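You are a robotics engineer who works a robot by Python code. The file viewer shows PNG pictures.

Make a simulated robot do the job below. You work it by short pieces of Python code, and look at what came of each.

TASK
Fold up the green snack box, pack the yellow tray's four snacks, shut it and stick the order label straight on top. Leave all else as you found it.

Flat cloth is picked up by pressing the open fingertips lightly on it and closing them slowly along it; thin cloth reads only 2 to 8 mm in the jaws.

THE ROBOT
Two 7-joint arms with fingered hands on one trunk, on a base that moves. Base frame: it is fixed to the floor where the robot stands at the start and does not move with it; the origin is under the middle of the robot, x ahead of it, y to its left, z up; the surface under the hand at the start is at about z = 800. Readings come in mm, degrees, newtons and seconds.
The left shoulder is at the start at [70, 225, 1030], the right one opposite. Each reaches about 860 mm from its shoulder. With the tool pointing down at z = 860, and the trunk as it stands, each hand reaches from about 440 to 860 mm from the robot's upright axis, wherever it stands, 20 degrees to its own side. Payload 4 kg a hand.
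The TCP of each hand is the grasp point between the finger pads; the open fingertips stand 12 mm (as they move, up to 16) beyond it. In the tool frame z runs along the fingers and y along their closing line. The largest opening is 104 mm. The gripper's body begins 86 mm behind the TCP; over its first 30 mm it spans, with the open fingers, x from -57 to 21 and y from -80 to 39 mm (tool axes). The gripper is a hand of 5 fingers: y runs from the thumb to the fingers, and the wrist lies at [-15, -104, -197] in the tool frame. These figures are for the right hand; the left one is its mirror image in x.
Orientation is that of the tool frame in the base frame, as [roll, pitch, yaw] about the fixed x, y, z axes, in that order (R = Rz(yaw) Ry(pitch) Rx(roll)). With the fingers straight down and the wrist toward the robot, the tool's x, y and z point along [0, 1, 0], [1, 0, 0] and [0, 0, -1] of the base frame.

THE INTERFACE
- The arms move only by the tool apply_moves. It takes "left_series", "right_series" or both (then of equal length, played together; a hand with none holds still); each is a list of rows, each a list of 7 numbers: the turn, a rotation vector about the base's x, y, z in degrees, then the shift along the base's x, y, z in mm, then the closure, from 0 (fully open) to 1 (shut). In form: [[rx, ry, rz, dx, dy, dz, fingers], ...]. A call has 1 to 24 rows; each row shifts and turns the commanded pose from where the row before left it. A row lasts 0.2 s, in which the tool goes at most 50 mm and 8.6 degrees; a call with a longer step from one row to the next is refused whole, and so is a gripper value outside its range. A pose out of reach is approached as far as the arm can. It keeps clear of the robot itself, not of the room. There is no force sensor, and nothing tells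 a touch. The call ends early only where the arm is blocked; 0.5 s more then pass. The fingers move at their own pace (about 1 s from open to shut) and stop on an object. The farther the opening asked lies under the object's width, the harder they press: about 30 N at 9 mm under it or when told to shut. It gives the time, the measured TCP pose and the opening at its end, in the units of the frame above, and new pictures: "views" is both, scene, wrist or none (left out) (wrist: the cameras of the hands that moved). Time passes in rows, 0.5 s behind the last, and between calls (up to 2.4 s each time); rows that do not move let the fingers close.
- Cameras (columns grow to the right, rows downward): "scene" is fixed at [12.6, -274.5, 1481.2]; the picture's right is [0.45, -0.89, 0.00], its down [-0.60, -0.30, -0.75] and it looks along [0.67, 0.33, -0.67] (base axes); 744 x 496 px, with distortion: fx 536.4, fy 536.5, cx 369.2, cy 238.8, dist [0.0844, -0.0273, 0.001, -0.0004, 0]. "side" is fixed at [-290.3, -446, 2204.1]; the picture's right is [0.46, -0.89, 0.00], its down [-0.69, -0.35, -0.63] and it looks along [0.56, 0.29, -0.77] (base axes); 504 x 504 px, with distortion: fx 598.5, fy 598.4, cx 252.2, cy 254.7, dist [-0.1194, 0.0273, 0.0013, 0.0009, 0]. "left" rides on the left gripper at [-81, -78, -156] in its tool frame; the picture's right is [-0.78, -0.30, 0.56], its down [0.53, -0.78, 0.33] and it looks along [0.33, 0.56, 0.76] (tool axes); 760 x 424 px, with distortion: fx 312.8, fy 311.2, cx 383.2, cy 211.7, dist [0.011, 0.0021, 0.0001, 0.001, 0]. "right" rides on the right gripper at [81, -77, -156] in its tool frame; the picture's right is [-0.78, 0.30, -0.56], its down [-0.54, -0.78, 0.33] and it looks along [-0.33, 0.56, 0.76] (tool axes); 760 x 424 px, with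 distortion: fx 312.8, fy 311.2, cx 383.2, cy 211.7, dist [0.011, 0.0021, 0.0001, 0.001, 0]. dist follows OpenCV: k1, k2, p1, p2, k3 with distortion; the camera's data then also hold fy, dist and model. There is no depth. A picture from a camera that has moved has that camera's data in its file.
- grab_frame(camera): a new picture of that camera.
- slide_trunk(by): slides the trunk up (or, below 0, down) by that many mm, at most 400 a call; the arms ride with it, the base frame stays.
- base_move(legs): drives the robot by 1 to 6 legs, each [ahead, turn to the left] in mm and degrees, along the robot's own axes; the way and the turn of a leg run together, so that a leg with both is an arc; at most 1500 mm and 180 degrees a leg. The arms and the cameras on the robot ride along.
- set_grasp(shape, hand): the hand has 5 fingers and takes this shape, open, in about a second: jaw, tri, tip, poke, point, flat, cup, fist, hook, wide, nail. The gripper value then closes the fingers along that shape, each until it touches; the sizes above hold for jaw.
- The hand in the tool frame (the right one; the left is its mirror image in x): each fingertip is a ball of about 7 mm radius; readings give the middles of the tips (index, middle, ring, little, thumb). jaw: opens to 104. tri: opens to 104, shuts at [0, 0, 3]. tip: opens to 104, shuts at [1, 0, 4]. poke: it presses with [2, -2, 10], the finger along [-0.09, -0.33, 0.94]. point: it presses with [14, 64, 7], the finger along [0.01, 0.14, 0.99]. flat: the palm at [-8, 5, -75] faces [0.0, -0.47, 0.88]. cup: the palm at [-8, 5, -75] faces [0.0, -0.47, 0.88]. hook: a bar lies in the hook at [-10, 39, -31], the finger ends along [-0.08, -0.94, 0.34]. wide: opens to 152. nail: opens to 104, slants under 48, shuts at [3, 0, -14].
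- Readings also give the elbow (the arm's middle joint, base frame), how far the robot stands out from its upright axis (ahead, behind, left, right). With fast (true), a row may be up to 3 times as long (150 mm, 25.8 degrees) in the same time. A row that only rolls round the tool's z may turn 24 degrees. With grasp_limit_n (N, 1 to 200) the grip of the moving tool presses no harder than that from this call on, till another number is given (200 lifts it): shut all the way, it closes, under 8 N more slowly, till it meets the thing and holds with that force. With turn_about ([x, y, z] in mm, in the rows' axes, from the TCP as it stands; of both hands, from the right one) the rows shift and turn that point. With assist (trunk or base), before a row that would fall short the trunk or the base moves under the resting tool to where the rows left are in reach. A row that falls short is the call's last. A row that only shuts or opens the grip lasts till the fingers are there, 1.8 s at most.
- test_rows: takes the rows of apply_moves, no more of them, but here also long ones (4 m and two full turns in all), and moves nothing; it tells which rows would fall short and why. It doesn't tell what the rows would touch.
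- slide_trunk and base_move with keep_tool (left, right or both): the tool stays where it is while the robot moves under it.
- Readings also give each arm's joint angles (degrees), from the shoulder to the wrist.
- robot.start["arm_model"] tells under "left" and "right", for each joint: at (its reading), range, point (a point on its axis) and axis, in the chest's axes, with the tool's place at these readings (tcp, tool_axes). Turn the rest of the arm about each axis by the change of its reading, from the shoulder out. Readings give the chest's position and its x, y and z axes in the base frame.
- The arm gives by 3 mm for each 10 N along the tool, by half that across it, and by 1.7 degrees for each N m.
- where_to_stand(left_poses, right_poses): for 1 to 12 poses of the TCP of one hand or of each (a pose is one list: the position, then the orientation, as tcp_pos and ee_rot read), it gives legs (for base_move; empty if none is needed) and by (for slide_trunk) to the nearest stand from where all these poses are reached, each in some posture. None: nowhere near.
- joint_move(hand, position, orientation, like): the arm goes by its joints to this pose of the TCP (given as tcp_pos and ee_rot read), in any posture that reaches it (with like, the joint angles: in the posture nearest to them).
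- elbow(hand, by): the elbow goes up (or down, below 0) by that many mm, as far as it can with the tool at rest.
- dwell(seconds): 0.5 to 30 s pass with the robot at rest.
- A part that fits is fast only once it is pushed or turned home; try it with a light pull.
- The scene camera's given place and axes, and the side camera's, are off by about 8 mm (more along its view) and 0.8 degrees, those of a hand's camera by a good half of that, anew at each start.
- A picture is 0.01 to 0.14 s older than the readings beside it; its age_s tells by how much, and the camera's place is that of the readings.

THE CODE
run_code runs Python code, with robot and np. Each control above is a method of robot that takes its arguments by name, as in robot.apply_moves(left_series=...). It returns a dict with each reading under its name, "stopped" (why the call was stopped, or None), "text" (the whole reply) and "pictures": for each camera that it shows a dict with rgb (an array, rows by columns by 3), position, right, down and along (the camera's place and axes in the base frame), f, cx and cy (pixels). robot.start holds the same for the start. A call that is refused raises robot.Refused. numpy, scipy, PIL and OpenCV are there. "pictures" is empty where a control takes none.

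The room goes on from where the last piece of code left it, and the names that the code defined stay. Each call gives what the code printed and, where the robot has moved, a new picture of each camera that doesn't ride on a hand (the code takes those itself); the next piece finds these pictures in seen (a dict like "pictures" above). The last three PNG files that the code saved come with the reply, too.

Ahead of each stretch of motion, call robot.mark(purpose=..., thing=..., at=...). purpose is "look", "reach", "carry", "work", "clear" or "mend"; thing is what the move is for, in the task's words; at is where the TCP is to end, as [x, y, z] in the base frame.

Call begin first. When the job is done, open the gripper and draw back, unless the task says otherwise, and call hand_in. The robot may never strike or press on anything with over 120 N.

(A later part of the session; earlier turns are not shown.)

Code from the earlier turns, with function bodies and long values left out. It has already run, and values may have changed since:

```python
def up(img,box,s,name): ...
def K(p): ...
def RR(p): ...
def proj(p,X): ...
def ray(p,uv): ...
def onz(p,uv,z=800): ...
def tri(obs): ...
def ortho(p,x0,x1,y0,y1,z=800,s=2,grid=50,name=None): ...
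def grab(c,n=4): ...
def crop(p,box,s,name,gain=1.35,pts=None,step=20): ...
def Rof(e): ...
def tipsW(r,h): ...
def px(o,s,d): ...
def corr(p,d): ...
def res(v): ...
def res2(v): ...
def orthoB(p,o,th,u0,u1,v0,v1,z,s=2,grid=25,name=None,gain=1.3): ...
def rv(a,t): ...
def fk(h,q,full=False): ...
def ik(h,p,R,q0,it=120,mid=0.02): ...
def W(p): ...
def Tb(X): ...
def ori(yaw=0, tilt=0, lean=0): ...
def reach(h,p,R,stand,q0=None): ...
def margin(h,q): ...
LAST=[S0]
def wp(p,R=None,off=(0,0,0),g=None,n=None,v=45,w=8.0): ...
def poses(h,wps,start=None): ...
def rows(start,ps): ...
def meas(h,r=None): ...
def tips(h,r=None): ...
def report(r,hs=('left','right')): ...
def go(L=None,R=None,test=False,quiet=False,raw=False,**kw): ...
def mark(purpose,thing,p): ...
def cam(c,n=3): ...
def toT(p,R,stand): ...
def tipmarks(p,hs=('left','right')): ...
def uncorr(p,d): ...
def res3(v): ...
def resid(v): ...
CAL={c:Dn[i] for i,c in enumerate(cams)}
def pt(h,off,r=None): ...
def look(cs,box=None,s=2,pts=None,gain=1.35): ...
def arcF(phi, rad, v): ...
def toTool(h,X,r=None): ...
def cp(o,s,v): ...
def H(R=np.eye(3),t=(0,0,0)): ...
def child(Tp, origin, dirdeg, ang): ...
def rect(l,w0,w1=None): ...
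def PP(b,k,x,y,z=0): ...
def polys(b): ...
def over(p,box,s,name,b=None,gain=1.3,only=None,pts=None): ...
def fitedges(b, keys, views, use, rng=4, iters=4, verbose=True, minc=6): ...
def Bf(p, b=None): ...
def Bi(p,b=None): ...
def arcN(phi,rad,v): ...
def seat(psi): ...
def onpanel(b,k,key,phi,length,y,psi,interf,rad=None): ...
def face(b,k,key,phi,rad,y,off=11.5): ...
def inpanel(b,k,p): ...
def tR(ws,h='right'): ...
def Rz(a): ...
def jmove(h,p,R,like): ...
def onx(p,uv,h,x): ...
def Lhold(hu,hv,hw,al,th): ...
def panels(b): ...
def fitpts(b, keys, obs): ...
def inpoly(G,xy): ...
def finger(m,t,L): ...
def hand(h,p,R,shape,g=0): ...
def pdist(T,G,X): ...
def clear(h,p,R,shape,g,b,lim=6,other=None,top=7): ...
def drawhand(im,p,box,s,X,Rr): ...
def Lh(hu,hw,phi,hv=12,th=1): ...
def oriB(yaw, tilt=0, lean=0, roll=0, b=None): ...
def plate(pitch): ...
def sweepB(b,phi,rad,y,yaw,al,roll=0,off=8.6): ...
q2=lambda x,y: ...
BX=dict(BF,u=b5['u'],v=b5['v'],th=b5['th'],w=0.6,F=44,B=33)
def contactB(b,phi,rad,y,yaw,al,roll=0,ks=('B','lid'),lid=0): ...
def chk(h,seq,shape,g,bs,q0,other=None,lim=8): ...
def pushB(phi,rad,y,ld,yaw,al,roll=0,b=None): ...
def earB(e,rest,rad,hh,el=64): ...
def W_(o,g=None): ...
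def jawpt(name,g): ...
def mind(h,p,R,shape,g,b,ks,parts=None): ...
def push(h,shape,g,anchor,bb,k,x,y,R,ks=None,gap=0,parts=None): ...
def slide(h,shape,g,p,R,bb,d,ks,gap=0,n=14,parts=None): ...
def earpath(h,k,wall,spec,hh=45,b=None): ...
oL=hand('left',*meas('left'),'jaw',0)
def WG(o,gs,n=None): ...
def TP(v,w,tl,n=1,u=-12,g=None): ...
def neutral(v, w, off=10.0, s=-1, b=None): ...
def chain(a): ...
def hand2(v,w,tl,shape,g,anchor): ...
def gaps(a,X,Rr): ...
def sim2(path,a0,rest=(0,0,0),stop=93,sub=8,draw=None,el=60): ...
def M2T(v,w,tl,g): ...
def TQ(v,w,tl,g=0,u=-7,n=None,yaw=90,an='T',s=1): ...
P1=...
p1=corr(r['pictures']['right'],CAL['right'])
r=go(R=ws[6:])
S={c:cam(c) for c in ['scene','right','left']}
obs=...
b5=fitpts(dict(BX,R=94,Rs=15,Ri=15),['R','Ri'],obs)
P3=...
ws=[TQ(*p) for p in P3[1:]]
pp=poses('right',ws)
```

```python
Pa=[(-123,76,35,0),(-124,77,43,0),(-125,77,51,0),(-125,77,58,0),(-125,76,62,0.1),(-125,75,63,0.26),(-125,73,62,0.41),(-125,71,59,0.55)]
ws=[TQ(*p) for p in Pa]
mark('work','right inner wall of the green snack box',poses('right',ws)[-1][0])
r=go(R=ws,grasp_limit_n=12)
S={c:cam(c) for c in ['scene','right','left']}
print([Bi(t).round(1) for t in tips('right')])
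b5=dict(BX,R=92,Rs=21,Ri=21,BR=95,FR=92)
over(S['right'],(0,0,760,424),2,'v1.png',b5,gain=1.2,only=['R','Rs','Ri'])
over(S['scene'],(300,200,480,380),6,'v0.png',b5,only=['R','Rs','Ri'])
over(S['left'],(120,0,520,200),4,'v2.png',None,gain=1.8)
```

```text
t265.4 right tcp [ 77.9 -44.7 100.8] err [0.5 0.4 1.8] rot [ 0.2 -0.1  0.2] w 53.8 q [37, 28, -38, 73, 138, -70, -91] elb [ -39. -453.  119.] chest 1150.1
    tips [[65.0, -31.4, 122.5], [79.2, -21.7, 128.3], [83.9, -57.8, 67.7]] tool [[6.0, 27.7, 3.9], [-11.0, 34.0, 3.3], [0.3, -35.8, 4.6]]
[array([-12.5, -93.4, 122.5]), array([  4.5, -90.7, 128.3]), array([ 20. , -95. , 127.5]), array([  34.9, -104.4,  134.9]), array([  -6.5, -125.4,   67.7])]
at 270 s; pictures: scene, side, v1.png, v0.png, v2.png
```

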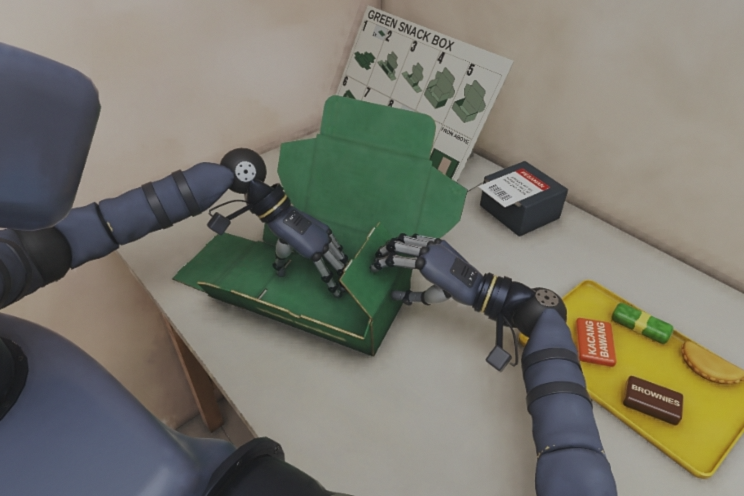

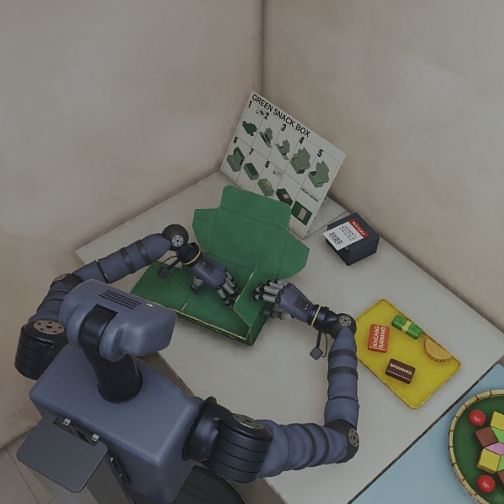

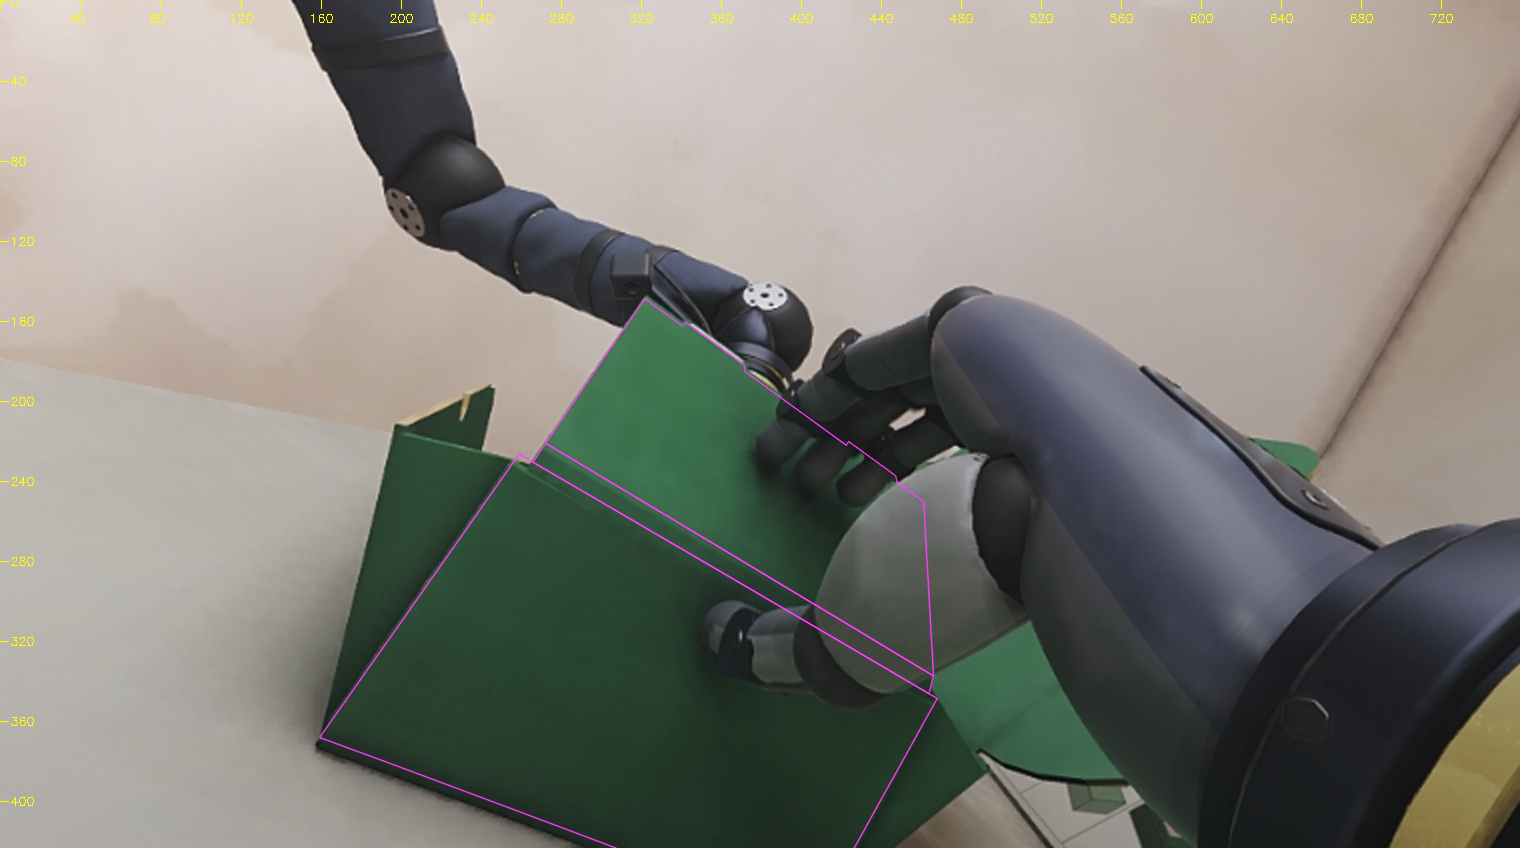

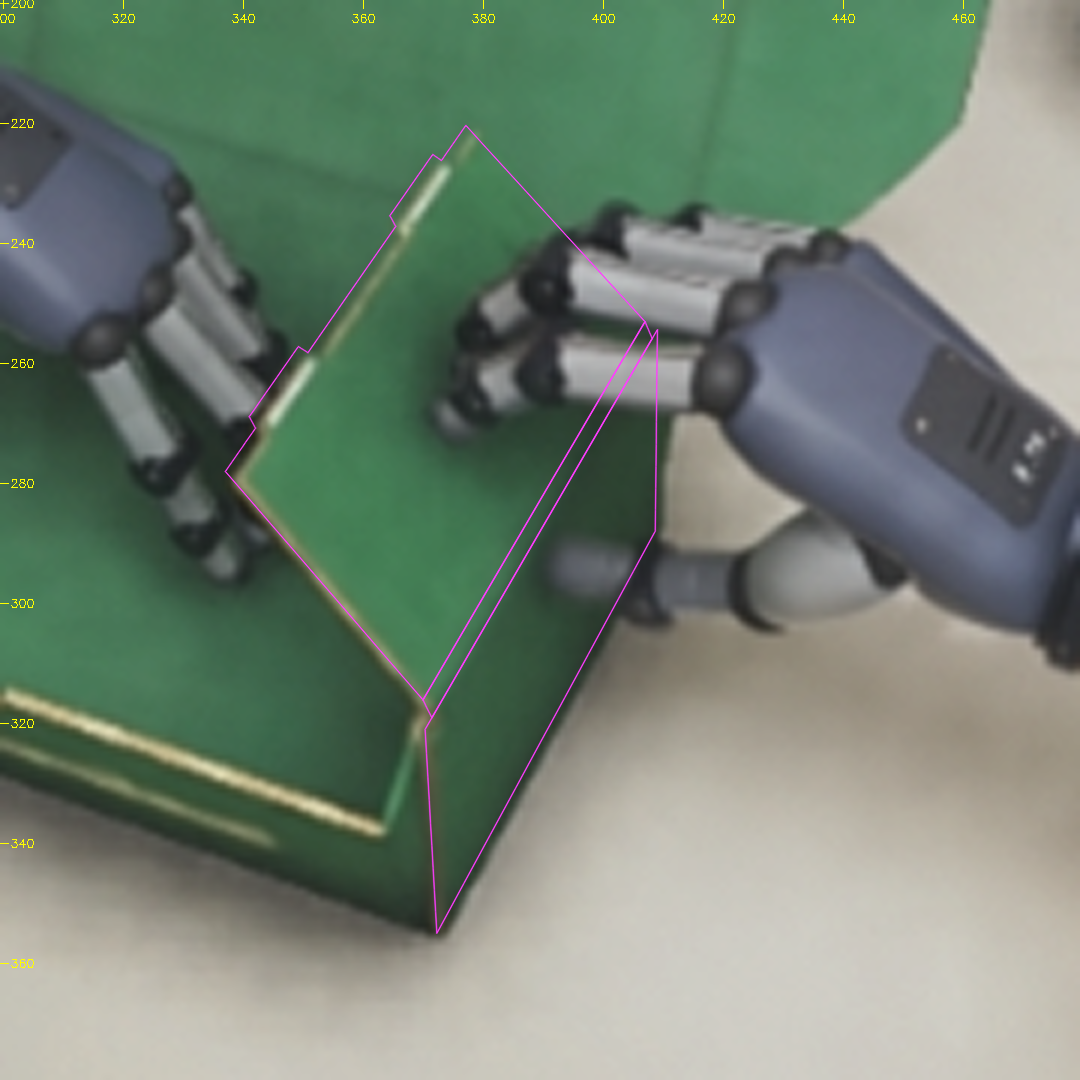

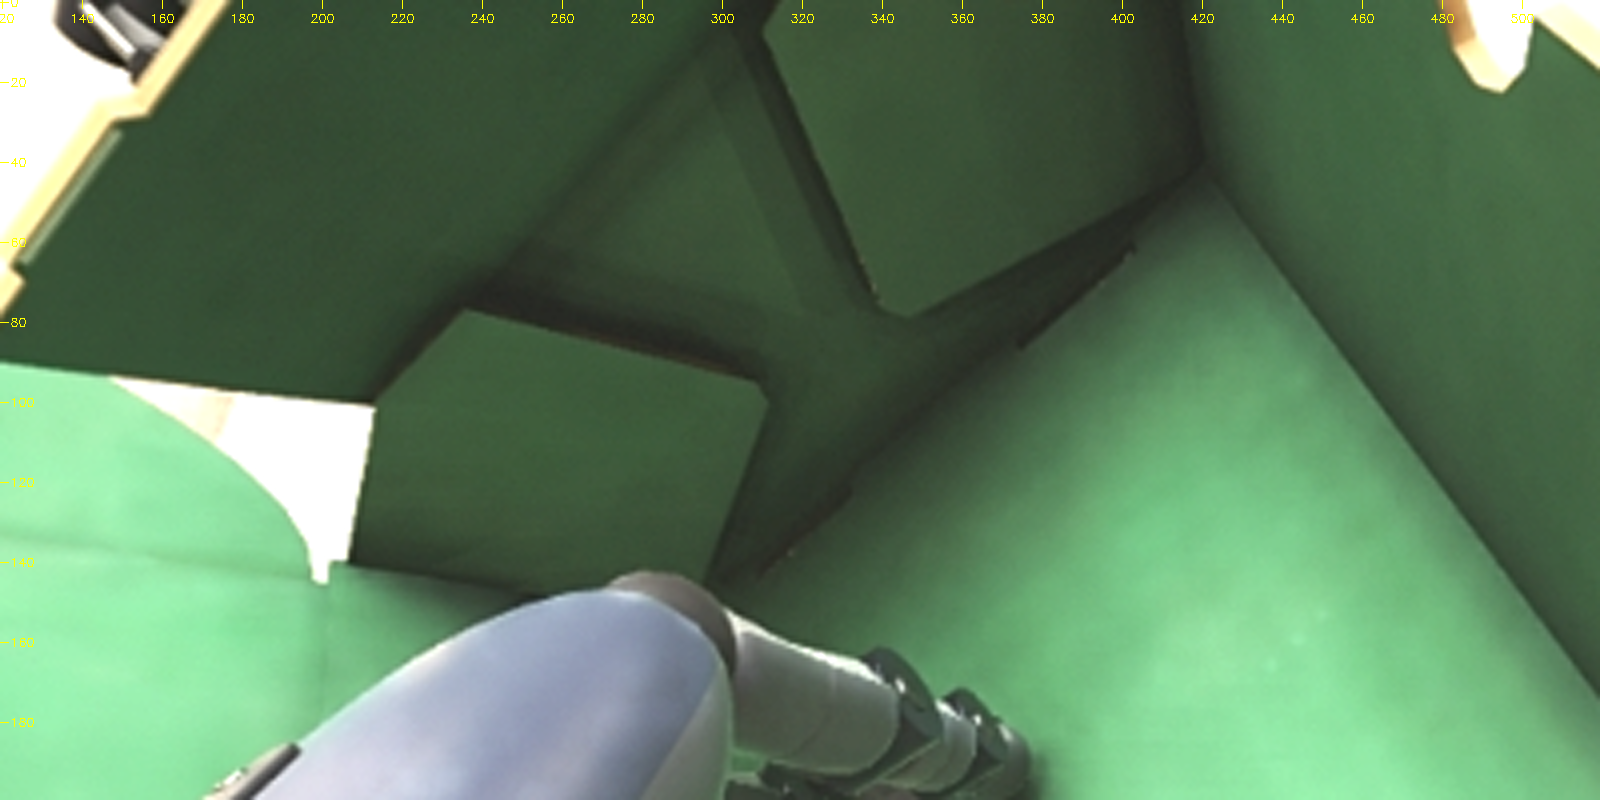

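```python
Pb=[(-125,70,51,0.55),(-125,69,43,0.55),(-125,67,35,0.55),(-125,65,27,0.55),(-125,63,19,0.55)]
ws=[TQ(*p) for p in Pb]
r=go(R=ws)
S={c:cam(c) for c in ['scene','right','left']}
print([Bi(t).round(1) for t in tips('right')])
b5=dict(BX,R=92,Rs=52,Ri=52,BR=95,FR=92)
over(S['right'],(0,0,760,424),2,'v1.png',b5,gain=1.2,only=['R','Rs','Ri'])
over(S['scene'],(240,90,480,380),4,'v0.png',b5,only=['R','Rs','Ri','lid','F'])
over(S['left'],(120,0,520,200),4,'v2.png',None,gain=1.8)
```

```text
t273.2 right tcp [ 70.  -29.3  88.6] err [-1.2  2.4 13. ] rot [1.5 0.1 0.1] w 49.5 q [57, 34, -59, 86, 108, -61, -58] elb [  20. -450.  202.] chest 1151.1
    tips [[52.0, -4.2, 95.5], [66.2, 6.1, 96.6], [82.8, -55.2, 74.9]] tool [[5.6, 30.9, 4.1], [-11.6, 34.3, 4.3], [-0.5, -31.9, 2.8]]
[array([-12.8, -63.3,  95.5]), array([  4.4, -60. ,  96.6]), array([ 20.1, -64.2,  98.2]), array([ 36.6, -68.2, 112.6]), array([  -6.4, -122.6,   74.9])]
at 278 s; pictures: scene, side, v1.png, v0.png, v2.png
```

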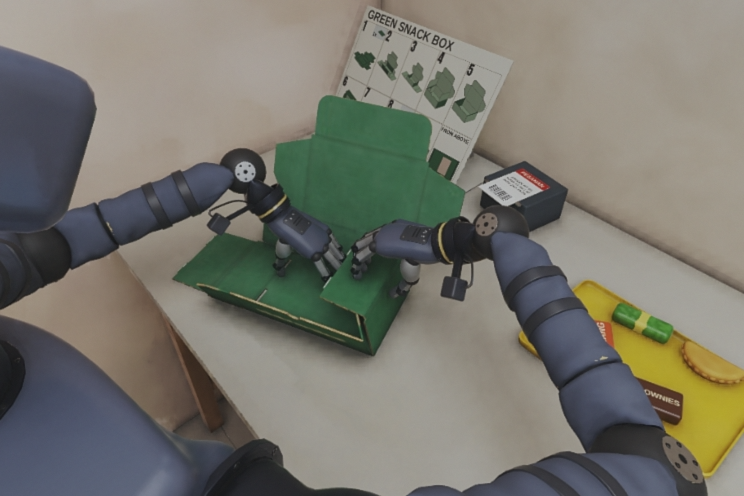

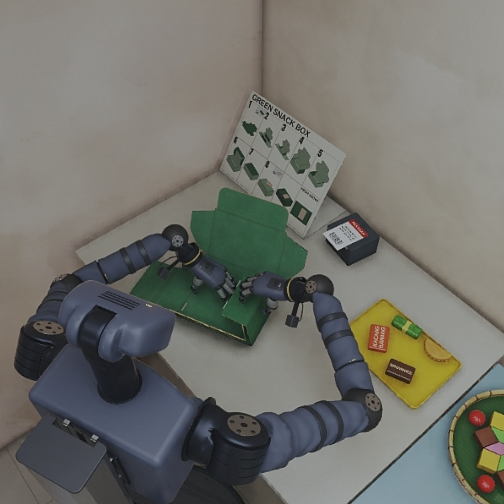

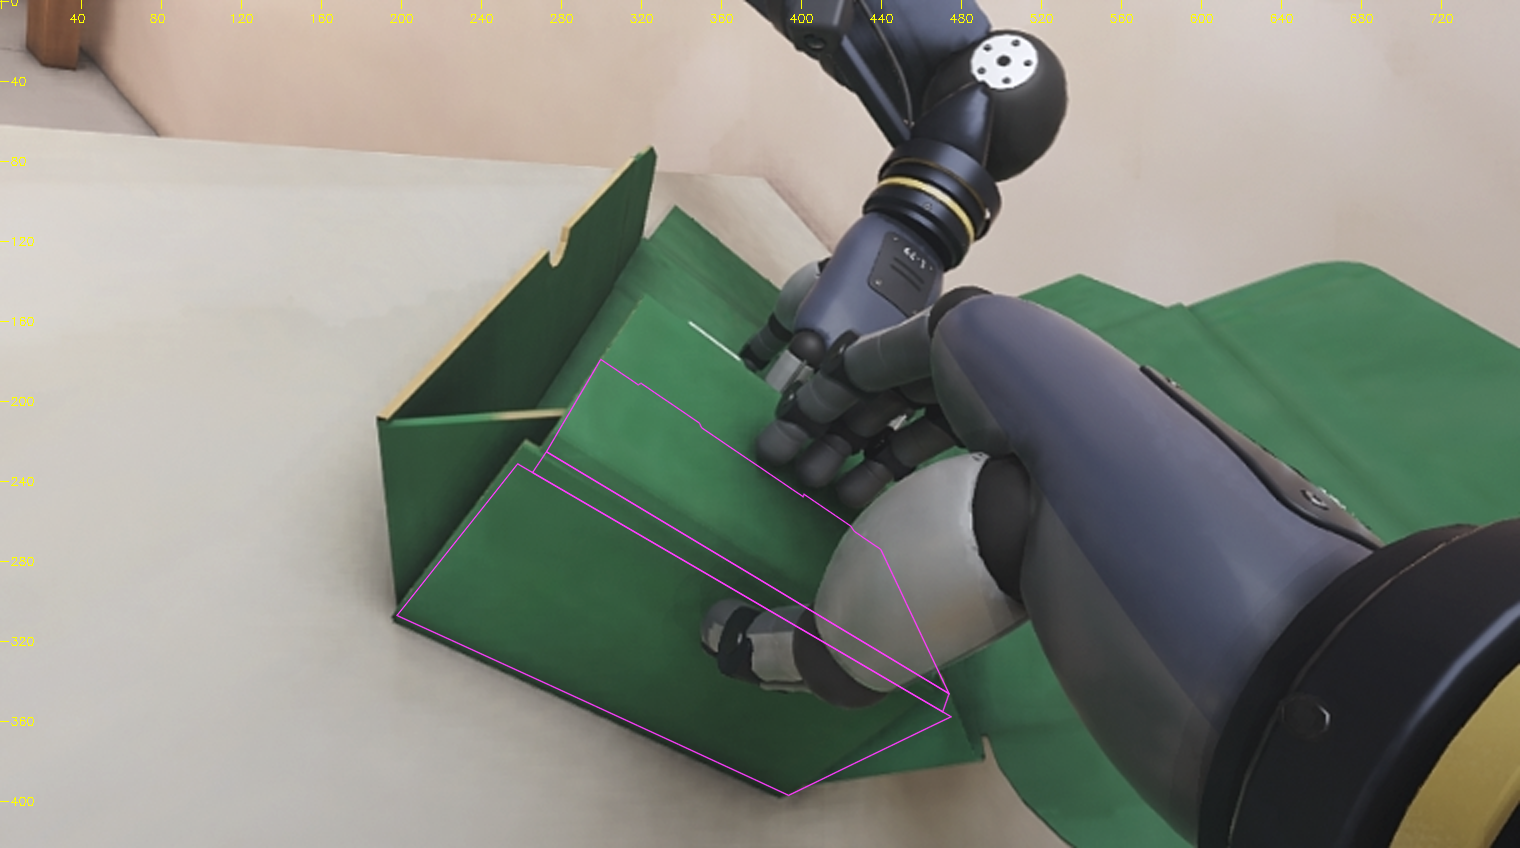

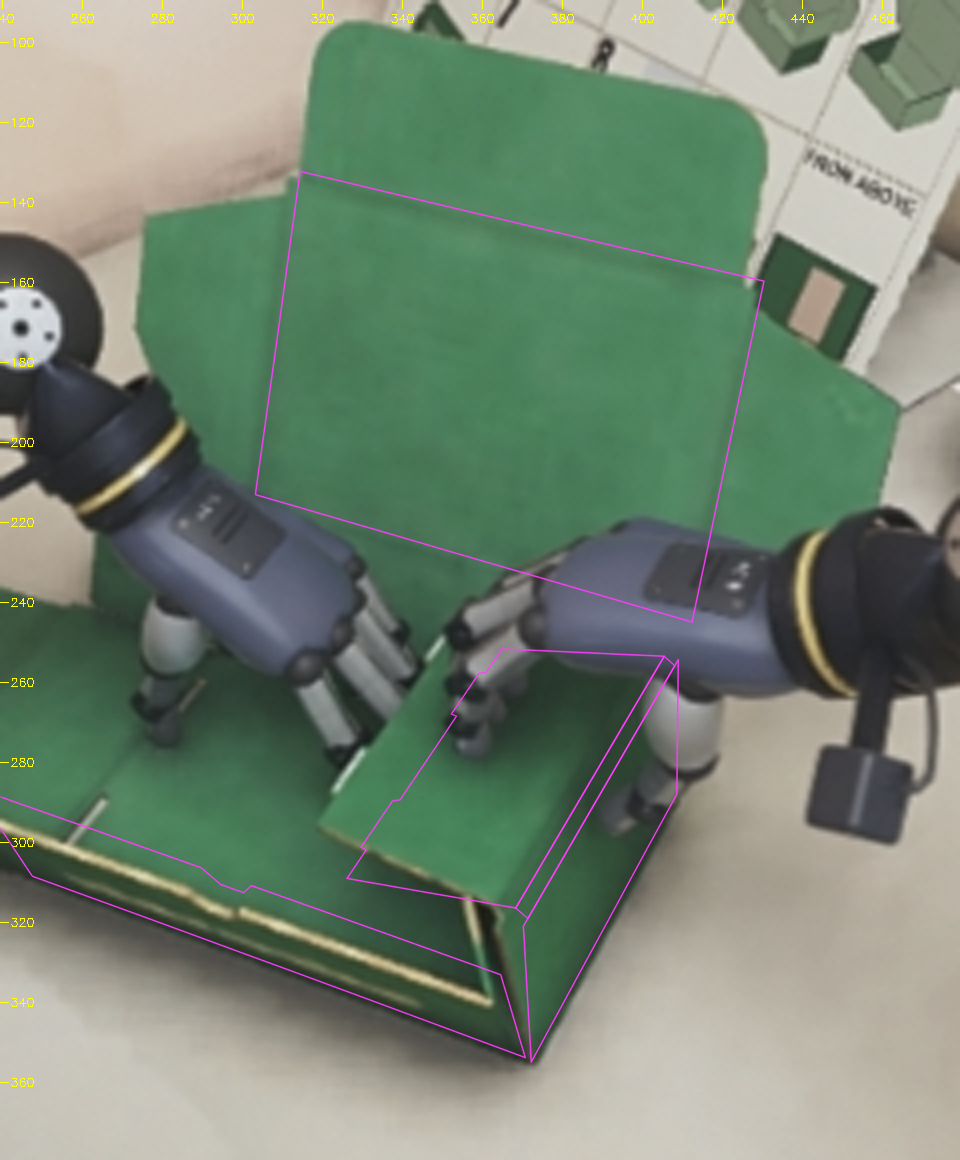

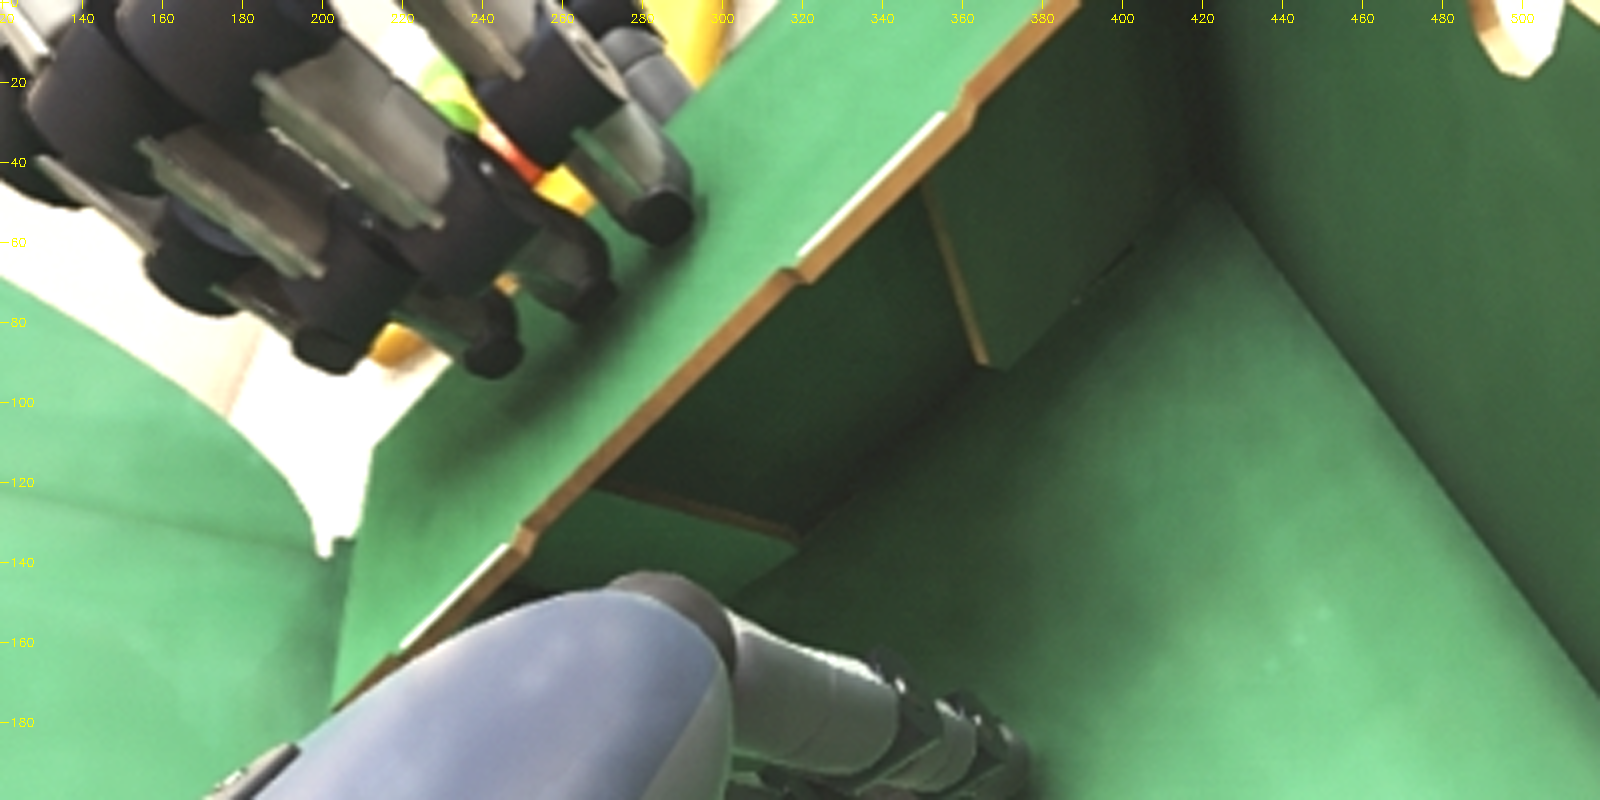

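```python
Pc=[(-127,70,27,0.55),(-133,70,35,0.55),(-146,66,43,0.55),(-163,57,50,0.55),(-181,44,54,0.55)]
ws=[TQ(*p) for p in Pc]
mark('mend','right side wall of the green snack box',poses('right',ws)[-1][0])
r=go(R=ws)
S={c:cam(c) for c in ['scene','side','right','left']}
print([Bi(t).round(1) for t in tips('right')])
bb=fitedges(dict(BX,F=72,R=45,Rs=40,Ri=40),['u','v','th','B','lid','F'],[S['scene'],S['side']],['Li','L','WL','WR','T','FL','BL','F'],rng=5,iters=6)
over(S['right'],(0,0,760,424),2,'v1.png',bb,gain=1.2,only=['R','Rs','Ri','F','FR'])
over(S['scene'],(240,90,500,380),4,'v0.png',bb)
over(S['left'],(120,0,520,200),4,'v2.png',bb,gain=1.8,only=['BR','FR','F'])
```

```text
t279.6 right tcp [101.3 -93.7  71.5] err [1.2 0.  0.8] rot [ 0.4  0.2 -0.1] w 45.5 q [38, 34, -40, 69, 139, -74, -94] elb [ -32. -477.  136.] chest 1149.3
    tips [[87.1, -77.4, 94.6], [102.4, -70.0, 93.5], [108.5, -108.2, 43.5]] tool [[6.0, 30.9, 3.4], [-11.0, 30.1, 4.3], [-0.4, -32.2, 3.1]]
[array([ -11.9, -144.5,   94.6]), array([   5.1, -144.2,   93.5]), array([  21.4, -146.1,   95.7]), array([  38. , -157.5,  105.3]), array([  -5.5, -181.5,   43.5])]
{'u': 36.1, 'v': 56.8, 'th': 24.9, 'B': 63.2, 'lid': 3.6, 'F': 69.1} n 662 med 0.51
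at 285 s; pictures: scene, side, v1.png, v0.png, v2.png
```

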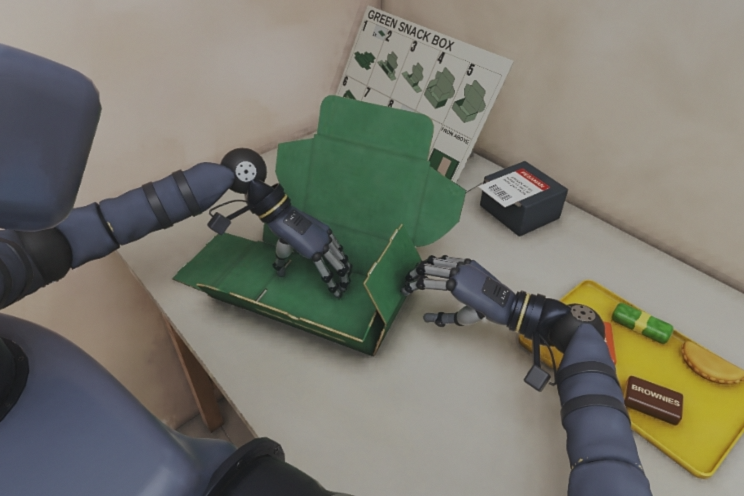

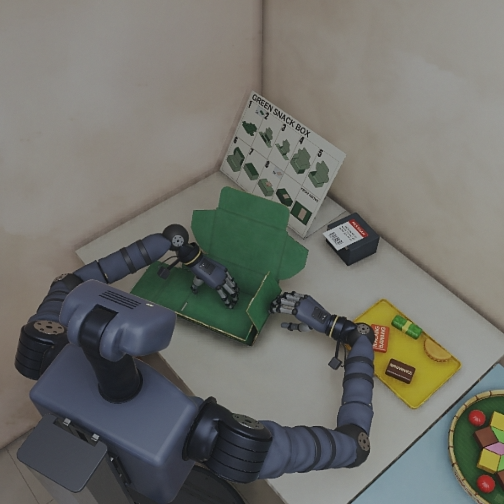

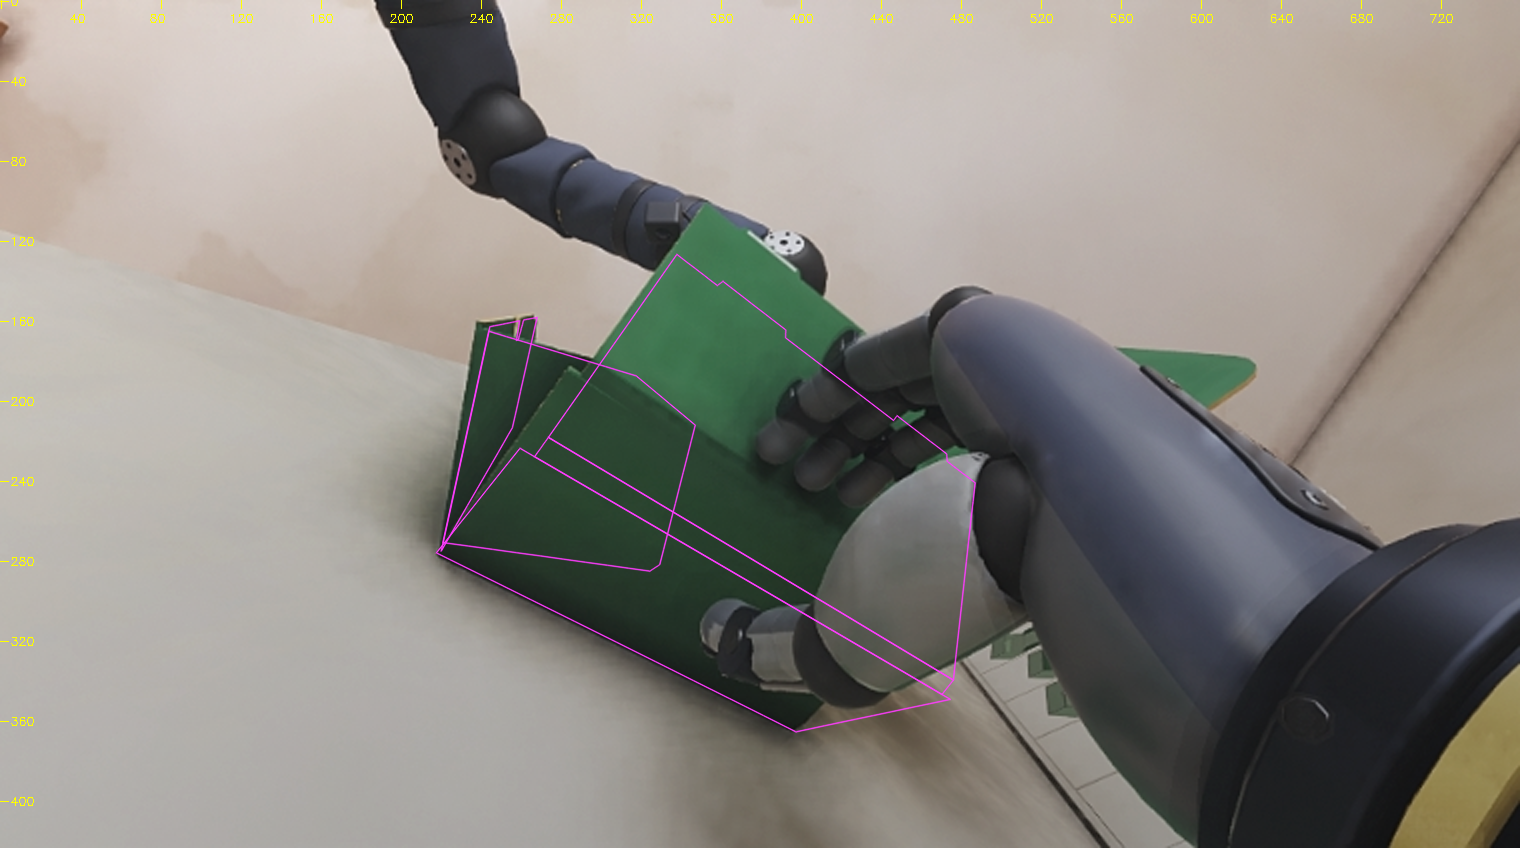

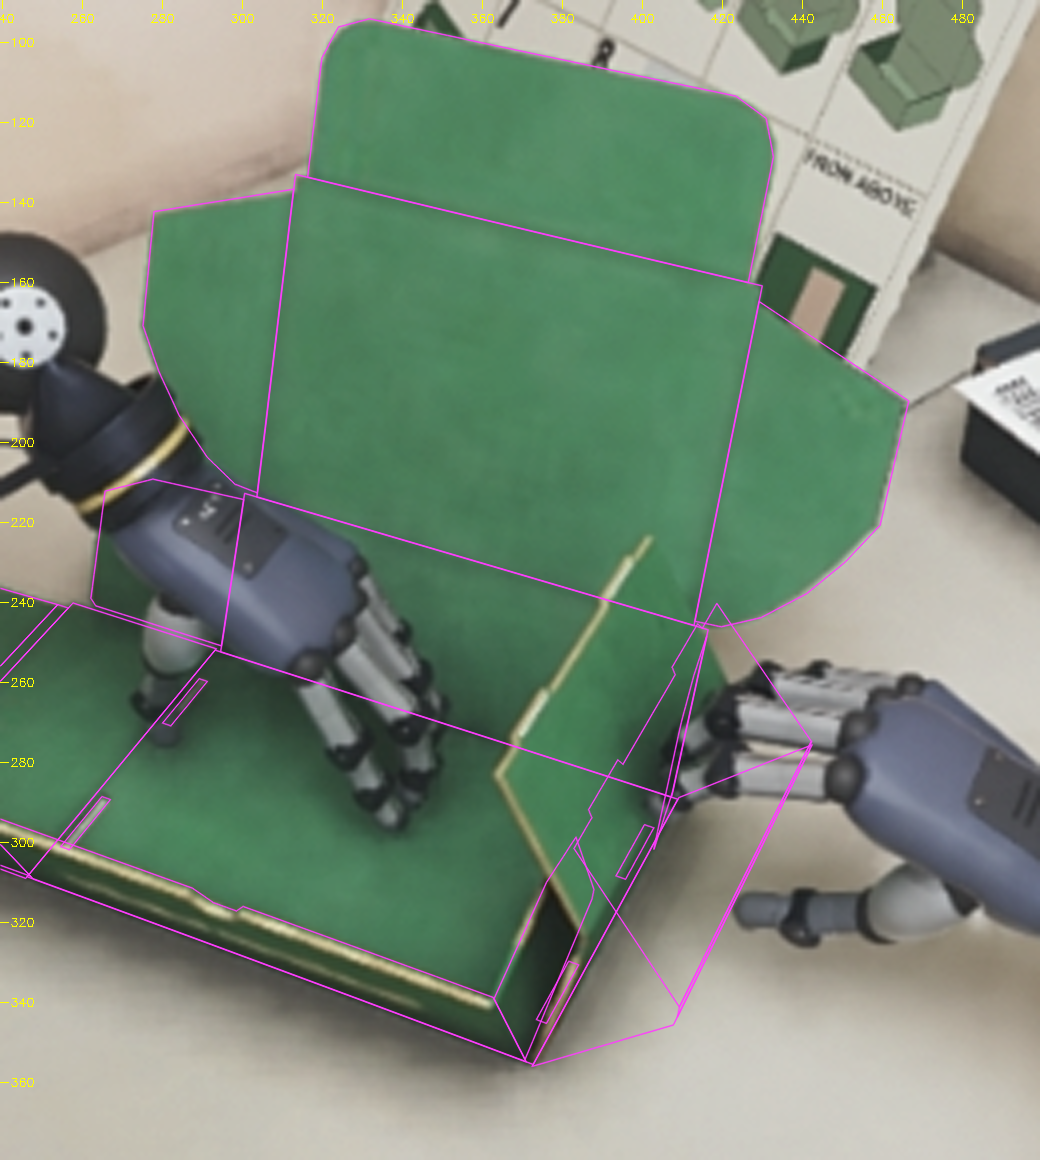

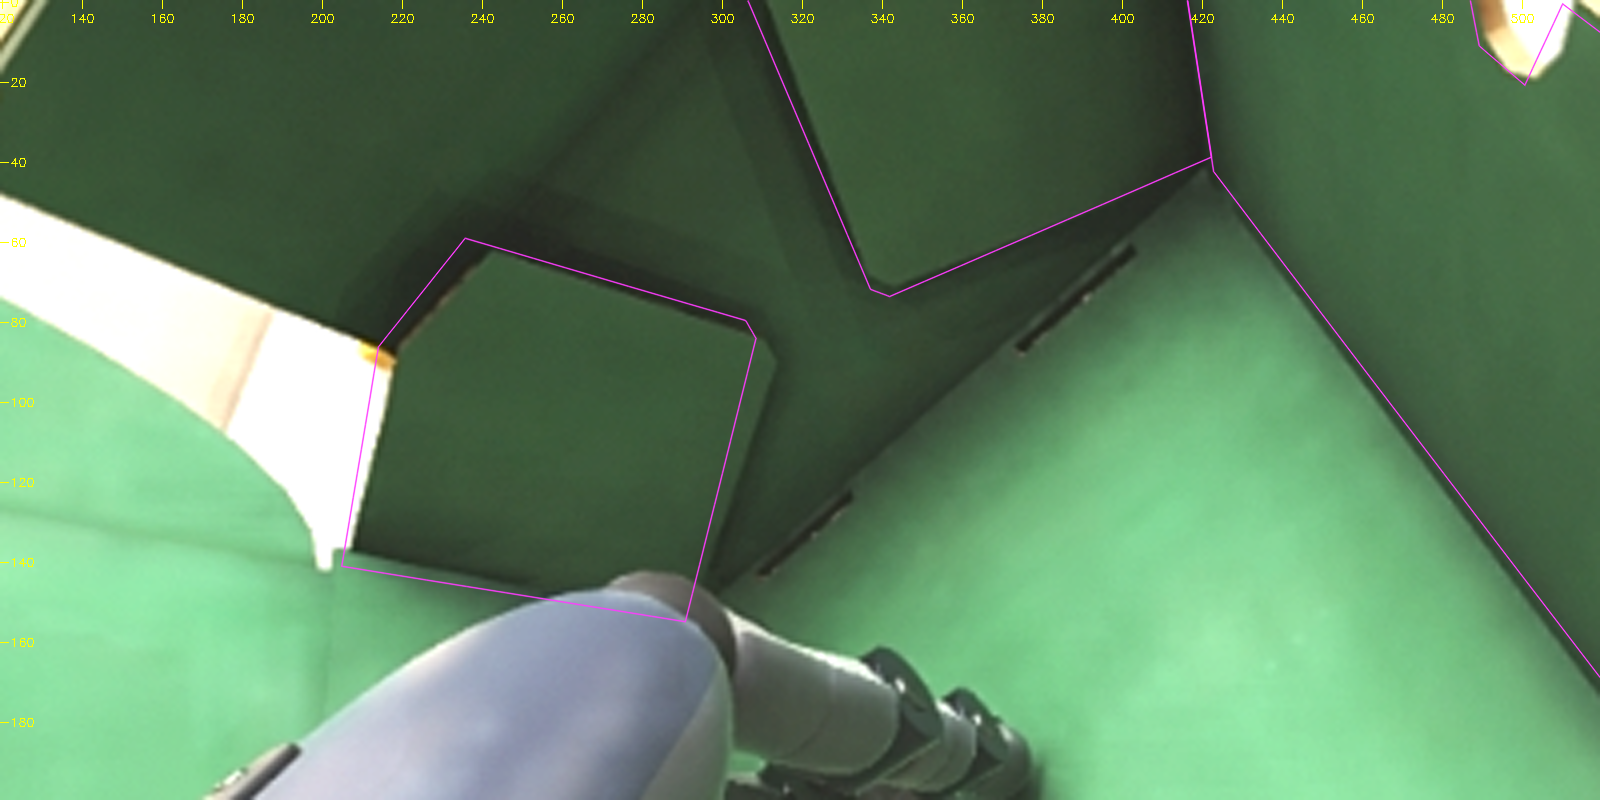

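```python
BX.update(u=36.3,v=57.3,th=24.9,B=65.5,lid=1.3,F=69,BR=82,FR=90)
obs=[(S['scene'],'Ri',76,-71,cp((240,90),4,(500,775))),(S['scene'],'Ri',76,71,cp((240,90),4,(652,537))),(S['right'],'Ri',76,-71,cp((0,0),2,(706,204))),(S['right'],'R',80,-78,cp((0,0),2,(570,367))),(S['scene'],'R',80,-78,cp((240,90),4,(584,945)))]
b5=fitpts(dict(BX,R=74,Rs=25,Ri=25),['R','Ri'],obs); print(Bi(PP(b5,'Ri',76,0)).round(1))
print([inpanel(b5,'Ri',t).round(1) for t in tips('right')[:3]])
over(S['right'],(240,120,460,300),6,'v1.png',b5,gain=1.6,only=['R','Rs','Ri'],pts=tips('right'))
over(S['scene'],(350,210,470,370),7,'v0.png',b5,only=['R','Rs','Ri'])
```

```text
{'R': 74.3, 'Ri': 18.5} 2.7
[   0.  -102.7  152.1]
[array([  6.1, -10.6,  -9.3]), array([ 5.2,  6.4, -8.5]), array([  6.3,  22.7, -11.2])]
at 285 s; pictures: v1.png, v0.png
```

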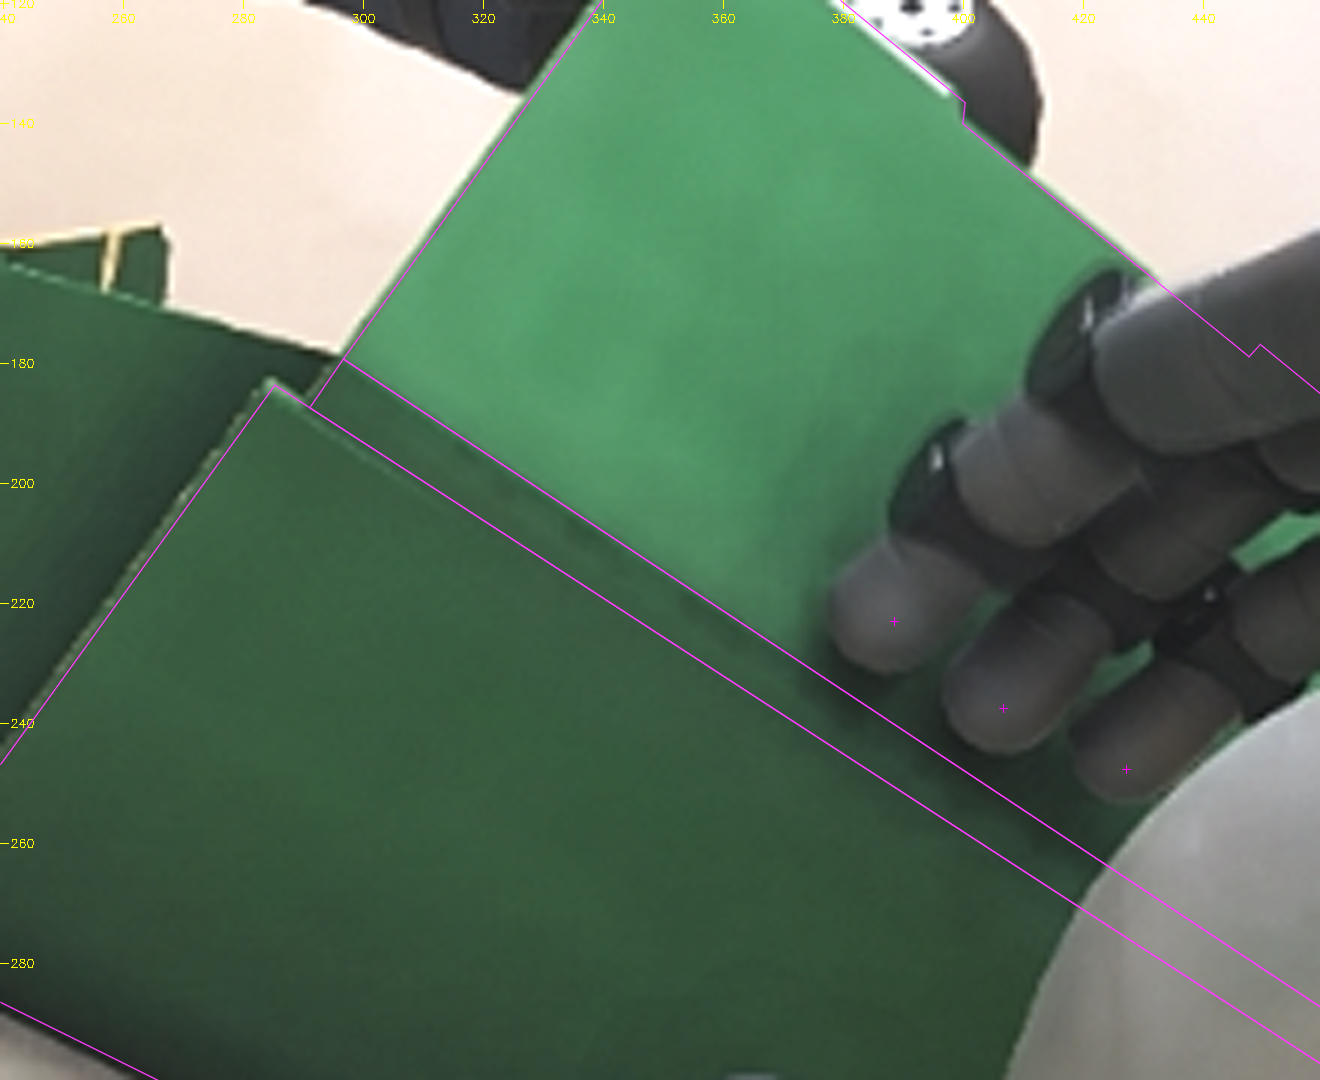

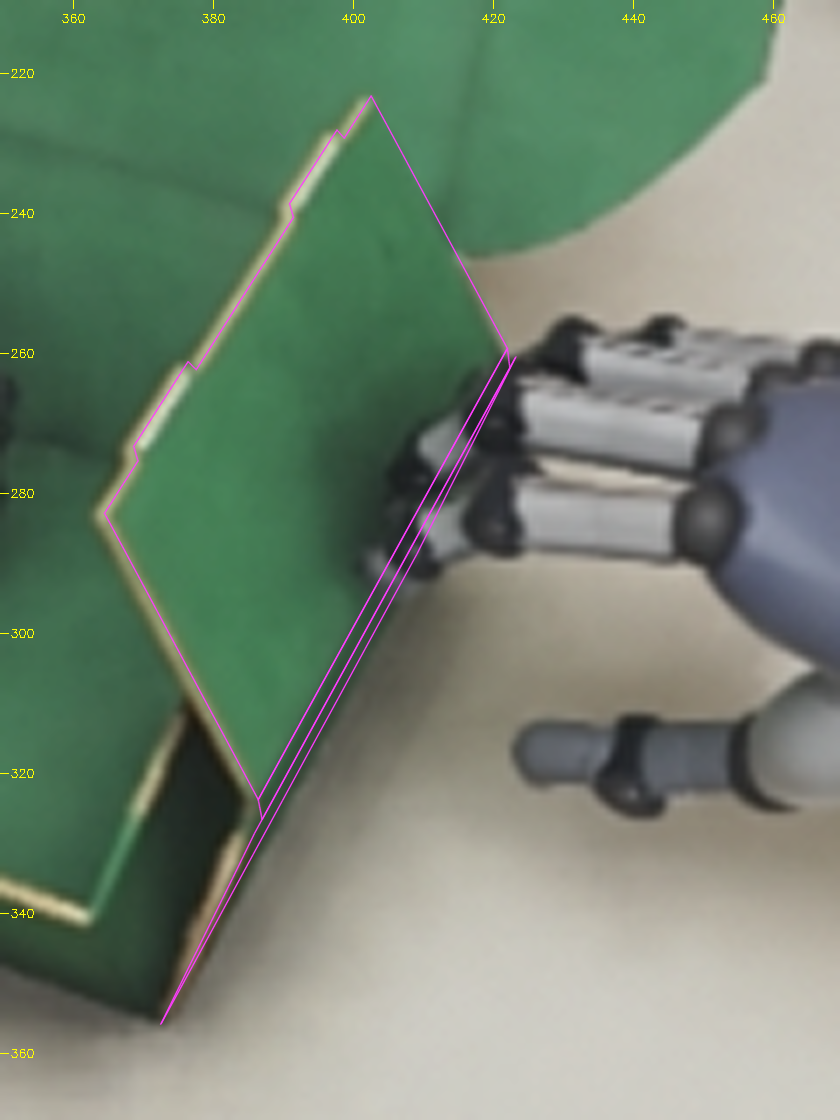

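```python
eu=Rz(BX['th'])@[1,0,0]; ev=Rz(BX['th'])@[0,1,0]
BX.update(R=52,Rs=21,Ri=21); oL=hand('left',*meas('left'),'jaw',0)
g=0.55; A=jawpt('I',g)
for yaw,tl,hh,vv in [(78,36,56,-100),(70,32,54,-98)]:
    R=oriB(yaw,tl); oB=[slide('right','jaw',g,Bf((190,vv,hh))-R@A,R,dict(BX,B=f,lid=0),-eu,('B','lid','WR')) for f in (66,75,84,93)]
    pre=[wp(Bf((25,-188,96)),oriB(88,50),off=A,v=49),wp(Bf((100,-188,75)),oriB(82,42),off=A,v=49),wp(Bf((136,-160,60)),R,off=A,v=49),wp(Bf((138,-115,hh)),R,off=A,v=49)]
    pp=poses('right',pre)
    chk('right',[(p,R) for p,R,_ in pp]+[a for a,_ in oB],'jaw',g,[BX]*len(pp)+[b for _,b in oB],LAST[0]['right_joint angles'],oL,lim=10)
    print([Bi(p+R_@A).round(0).tolist() for (p,R_),_ in oB])
```

```text
[  12. -187.   73.] q [41, 34, -40, 65, 138, -76, -94] 0.0 0.0 middletip/Ri:-9 middle/Ri:-9 indextip/Ri:-7 ringtip/Ri:-7 index/Ri:-2 ring/Ri:0 littletip/Ri:6
[  30. -210.   75.] q [44, 34, -40, 59, 137, -79, -94] 0.0 0.0 
[  66. -212.   66.] q [49, 31, -43, 51, 134, -79, -94] 0.0 0.0 
[ 102. -214.   57.] q [55, 26, -45, 40, 130, -78, -96] 0.1 0.0 
[ 136. -187.   45.] q [59, 21, -48, 34, 125, -72, -94] 0.1 0.0 index/WR:6
[ 138. -142.   41.] q [59, 18, -49, 36, 124, -68, -92] 0.1 0.0 index/WR:-10 palm/WR:-6 middle/WR:3
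[ 164. -127.   41.] q [67, 7, -49, 11, 125, -74, -102] 2.1 0.2 palm/WR:0 index/WR:5
[ 142. -127.   41.] q [59, 16, -50, 35, 124, -67, -92] 0.1 0.0 palm/WR:0 index/WR:5
[ 122. -127.   41.] q [55, 21, -50, 46, 123, -63, -87] 0.1 0.0 palm/WR:0 index/WR:5
[ 103. -127.   41.] q [52, 24, -50, 55, 123, -60, -84] 0.0 0.0 palm/Ri:-2 palm/WR:0 index/WR:5 thenar/R:10
[[164.0, -100.0, 56.0], [141.0, -100.0, 56.0], [121.0, -100.0, 56.0], [103.0, -100.0, 56.0]]
[  12. -187.   73.] q [41, 34, -40, 65, 138, -76, -94] 0.0 0.0 middletip/Ri:-9 middle/Ri:-9 indextip/Ri:-7 ringtip/Ri:-7 index/Ri:-2 ring/Ri:0 littletip/Ri:6
[  30. -210.   75.] q [44, 34, -40, 59, 137, -79, -94] 0.0 0.0 
[  66. -212.   66.] q [49, 31, -43, 51, 134, -79, -94] 0.0 0.0 
[ 102. -214.   57.] q [55, 26, -45, 40, 130, -78, -96] 0.1 0.0 
[ 117. -201.   52.] q [54, 28, -47, 48, 126, -68, -89] 0.1 0.0 middle/WR:5
[ 132. -188.   47.] q [55, 29, -51, 53, 121, -58, -80] 0.1 0.0 index/WR:2 middle/WR:8
[ 134. -143.   41.] q [55, 25, -52, 54, 119, -53, -78] 0.0 0.0 palm/WR:-10 index/WR:-9 middle/WR:-2 index/lid:10
[ 174. -126.   41.] q [62, 15, -51, 34, 120, -59, -86] 0.0 0.0 palm/WR:0
[ 150. -126.   41.] q [57, 20, -53, 48, 119, -54, -80] 0.0 0.0 palm/WR:0
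[ 129. -126.   41.] q [54, 25, -53, 57, 118, -51, -76] 0.0 0.0 palm/WR:0
[ 110. -126.   41.] q [52, 28, -54, 64, 117, -48, -73] 0.0 0.0 palm/Ri:-2 palm/WR:0 thenar/R:3 thenar/Rs:4 thenar/Ri:4 thumb/R:7 thumb/Rs:9
[[177.0, -98.0, 54.0], [154.0, -98.0, 54.0], [133.0, -98.0, 54.0], [113.0, -98.0, 54.0]]
at 285 s; pictures: none, as the robot has not moved
```

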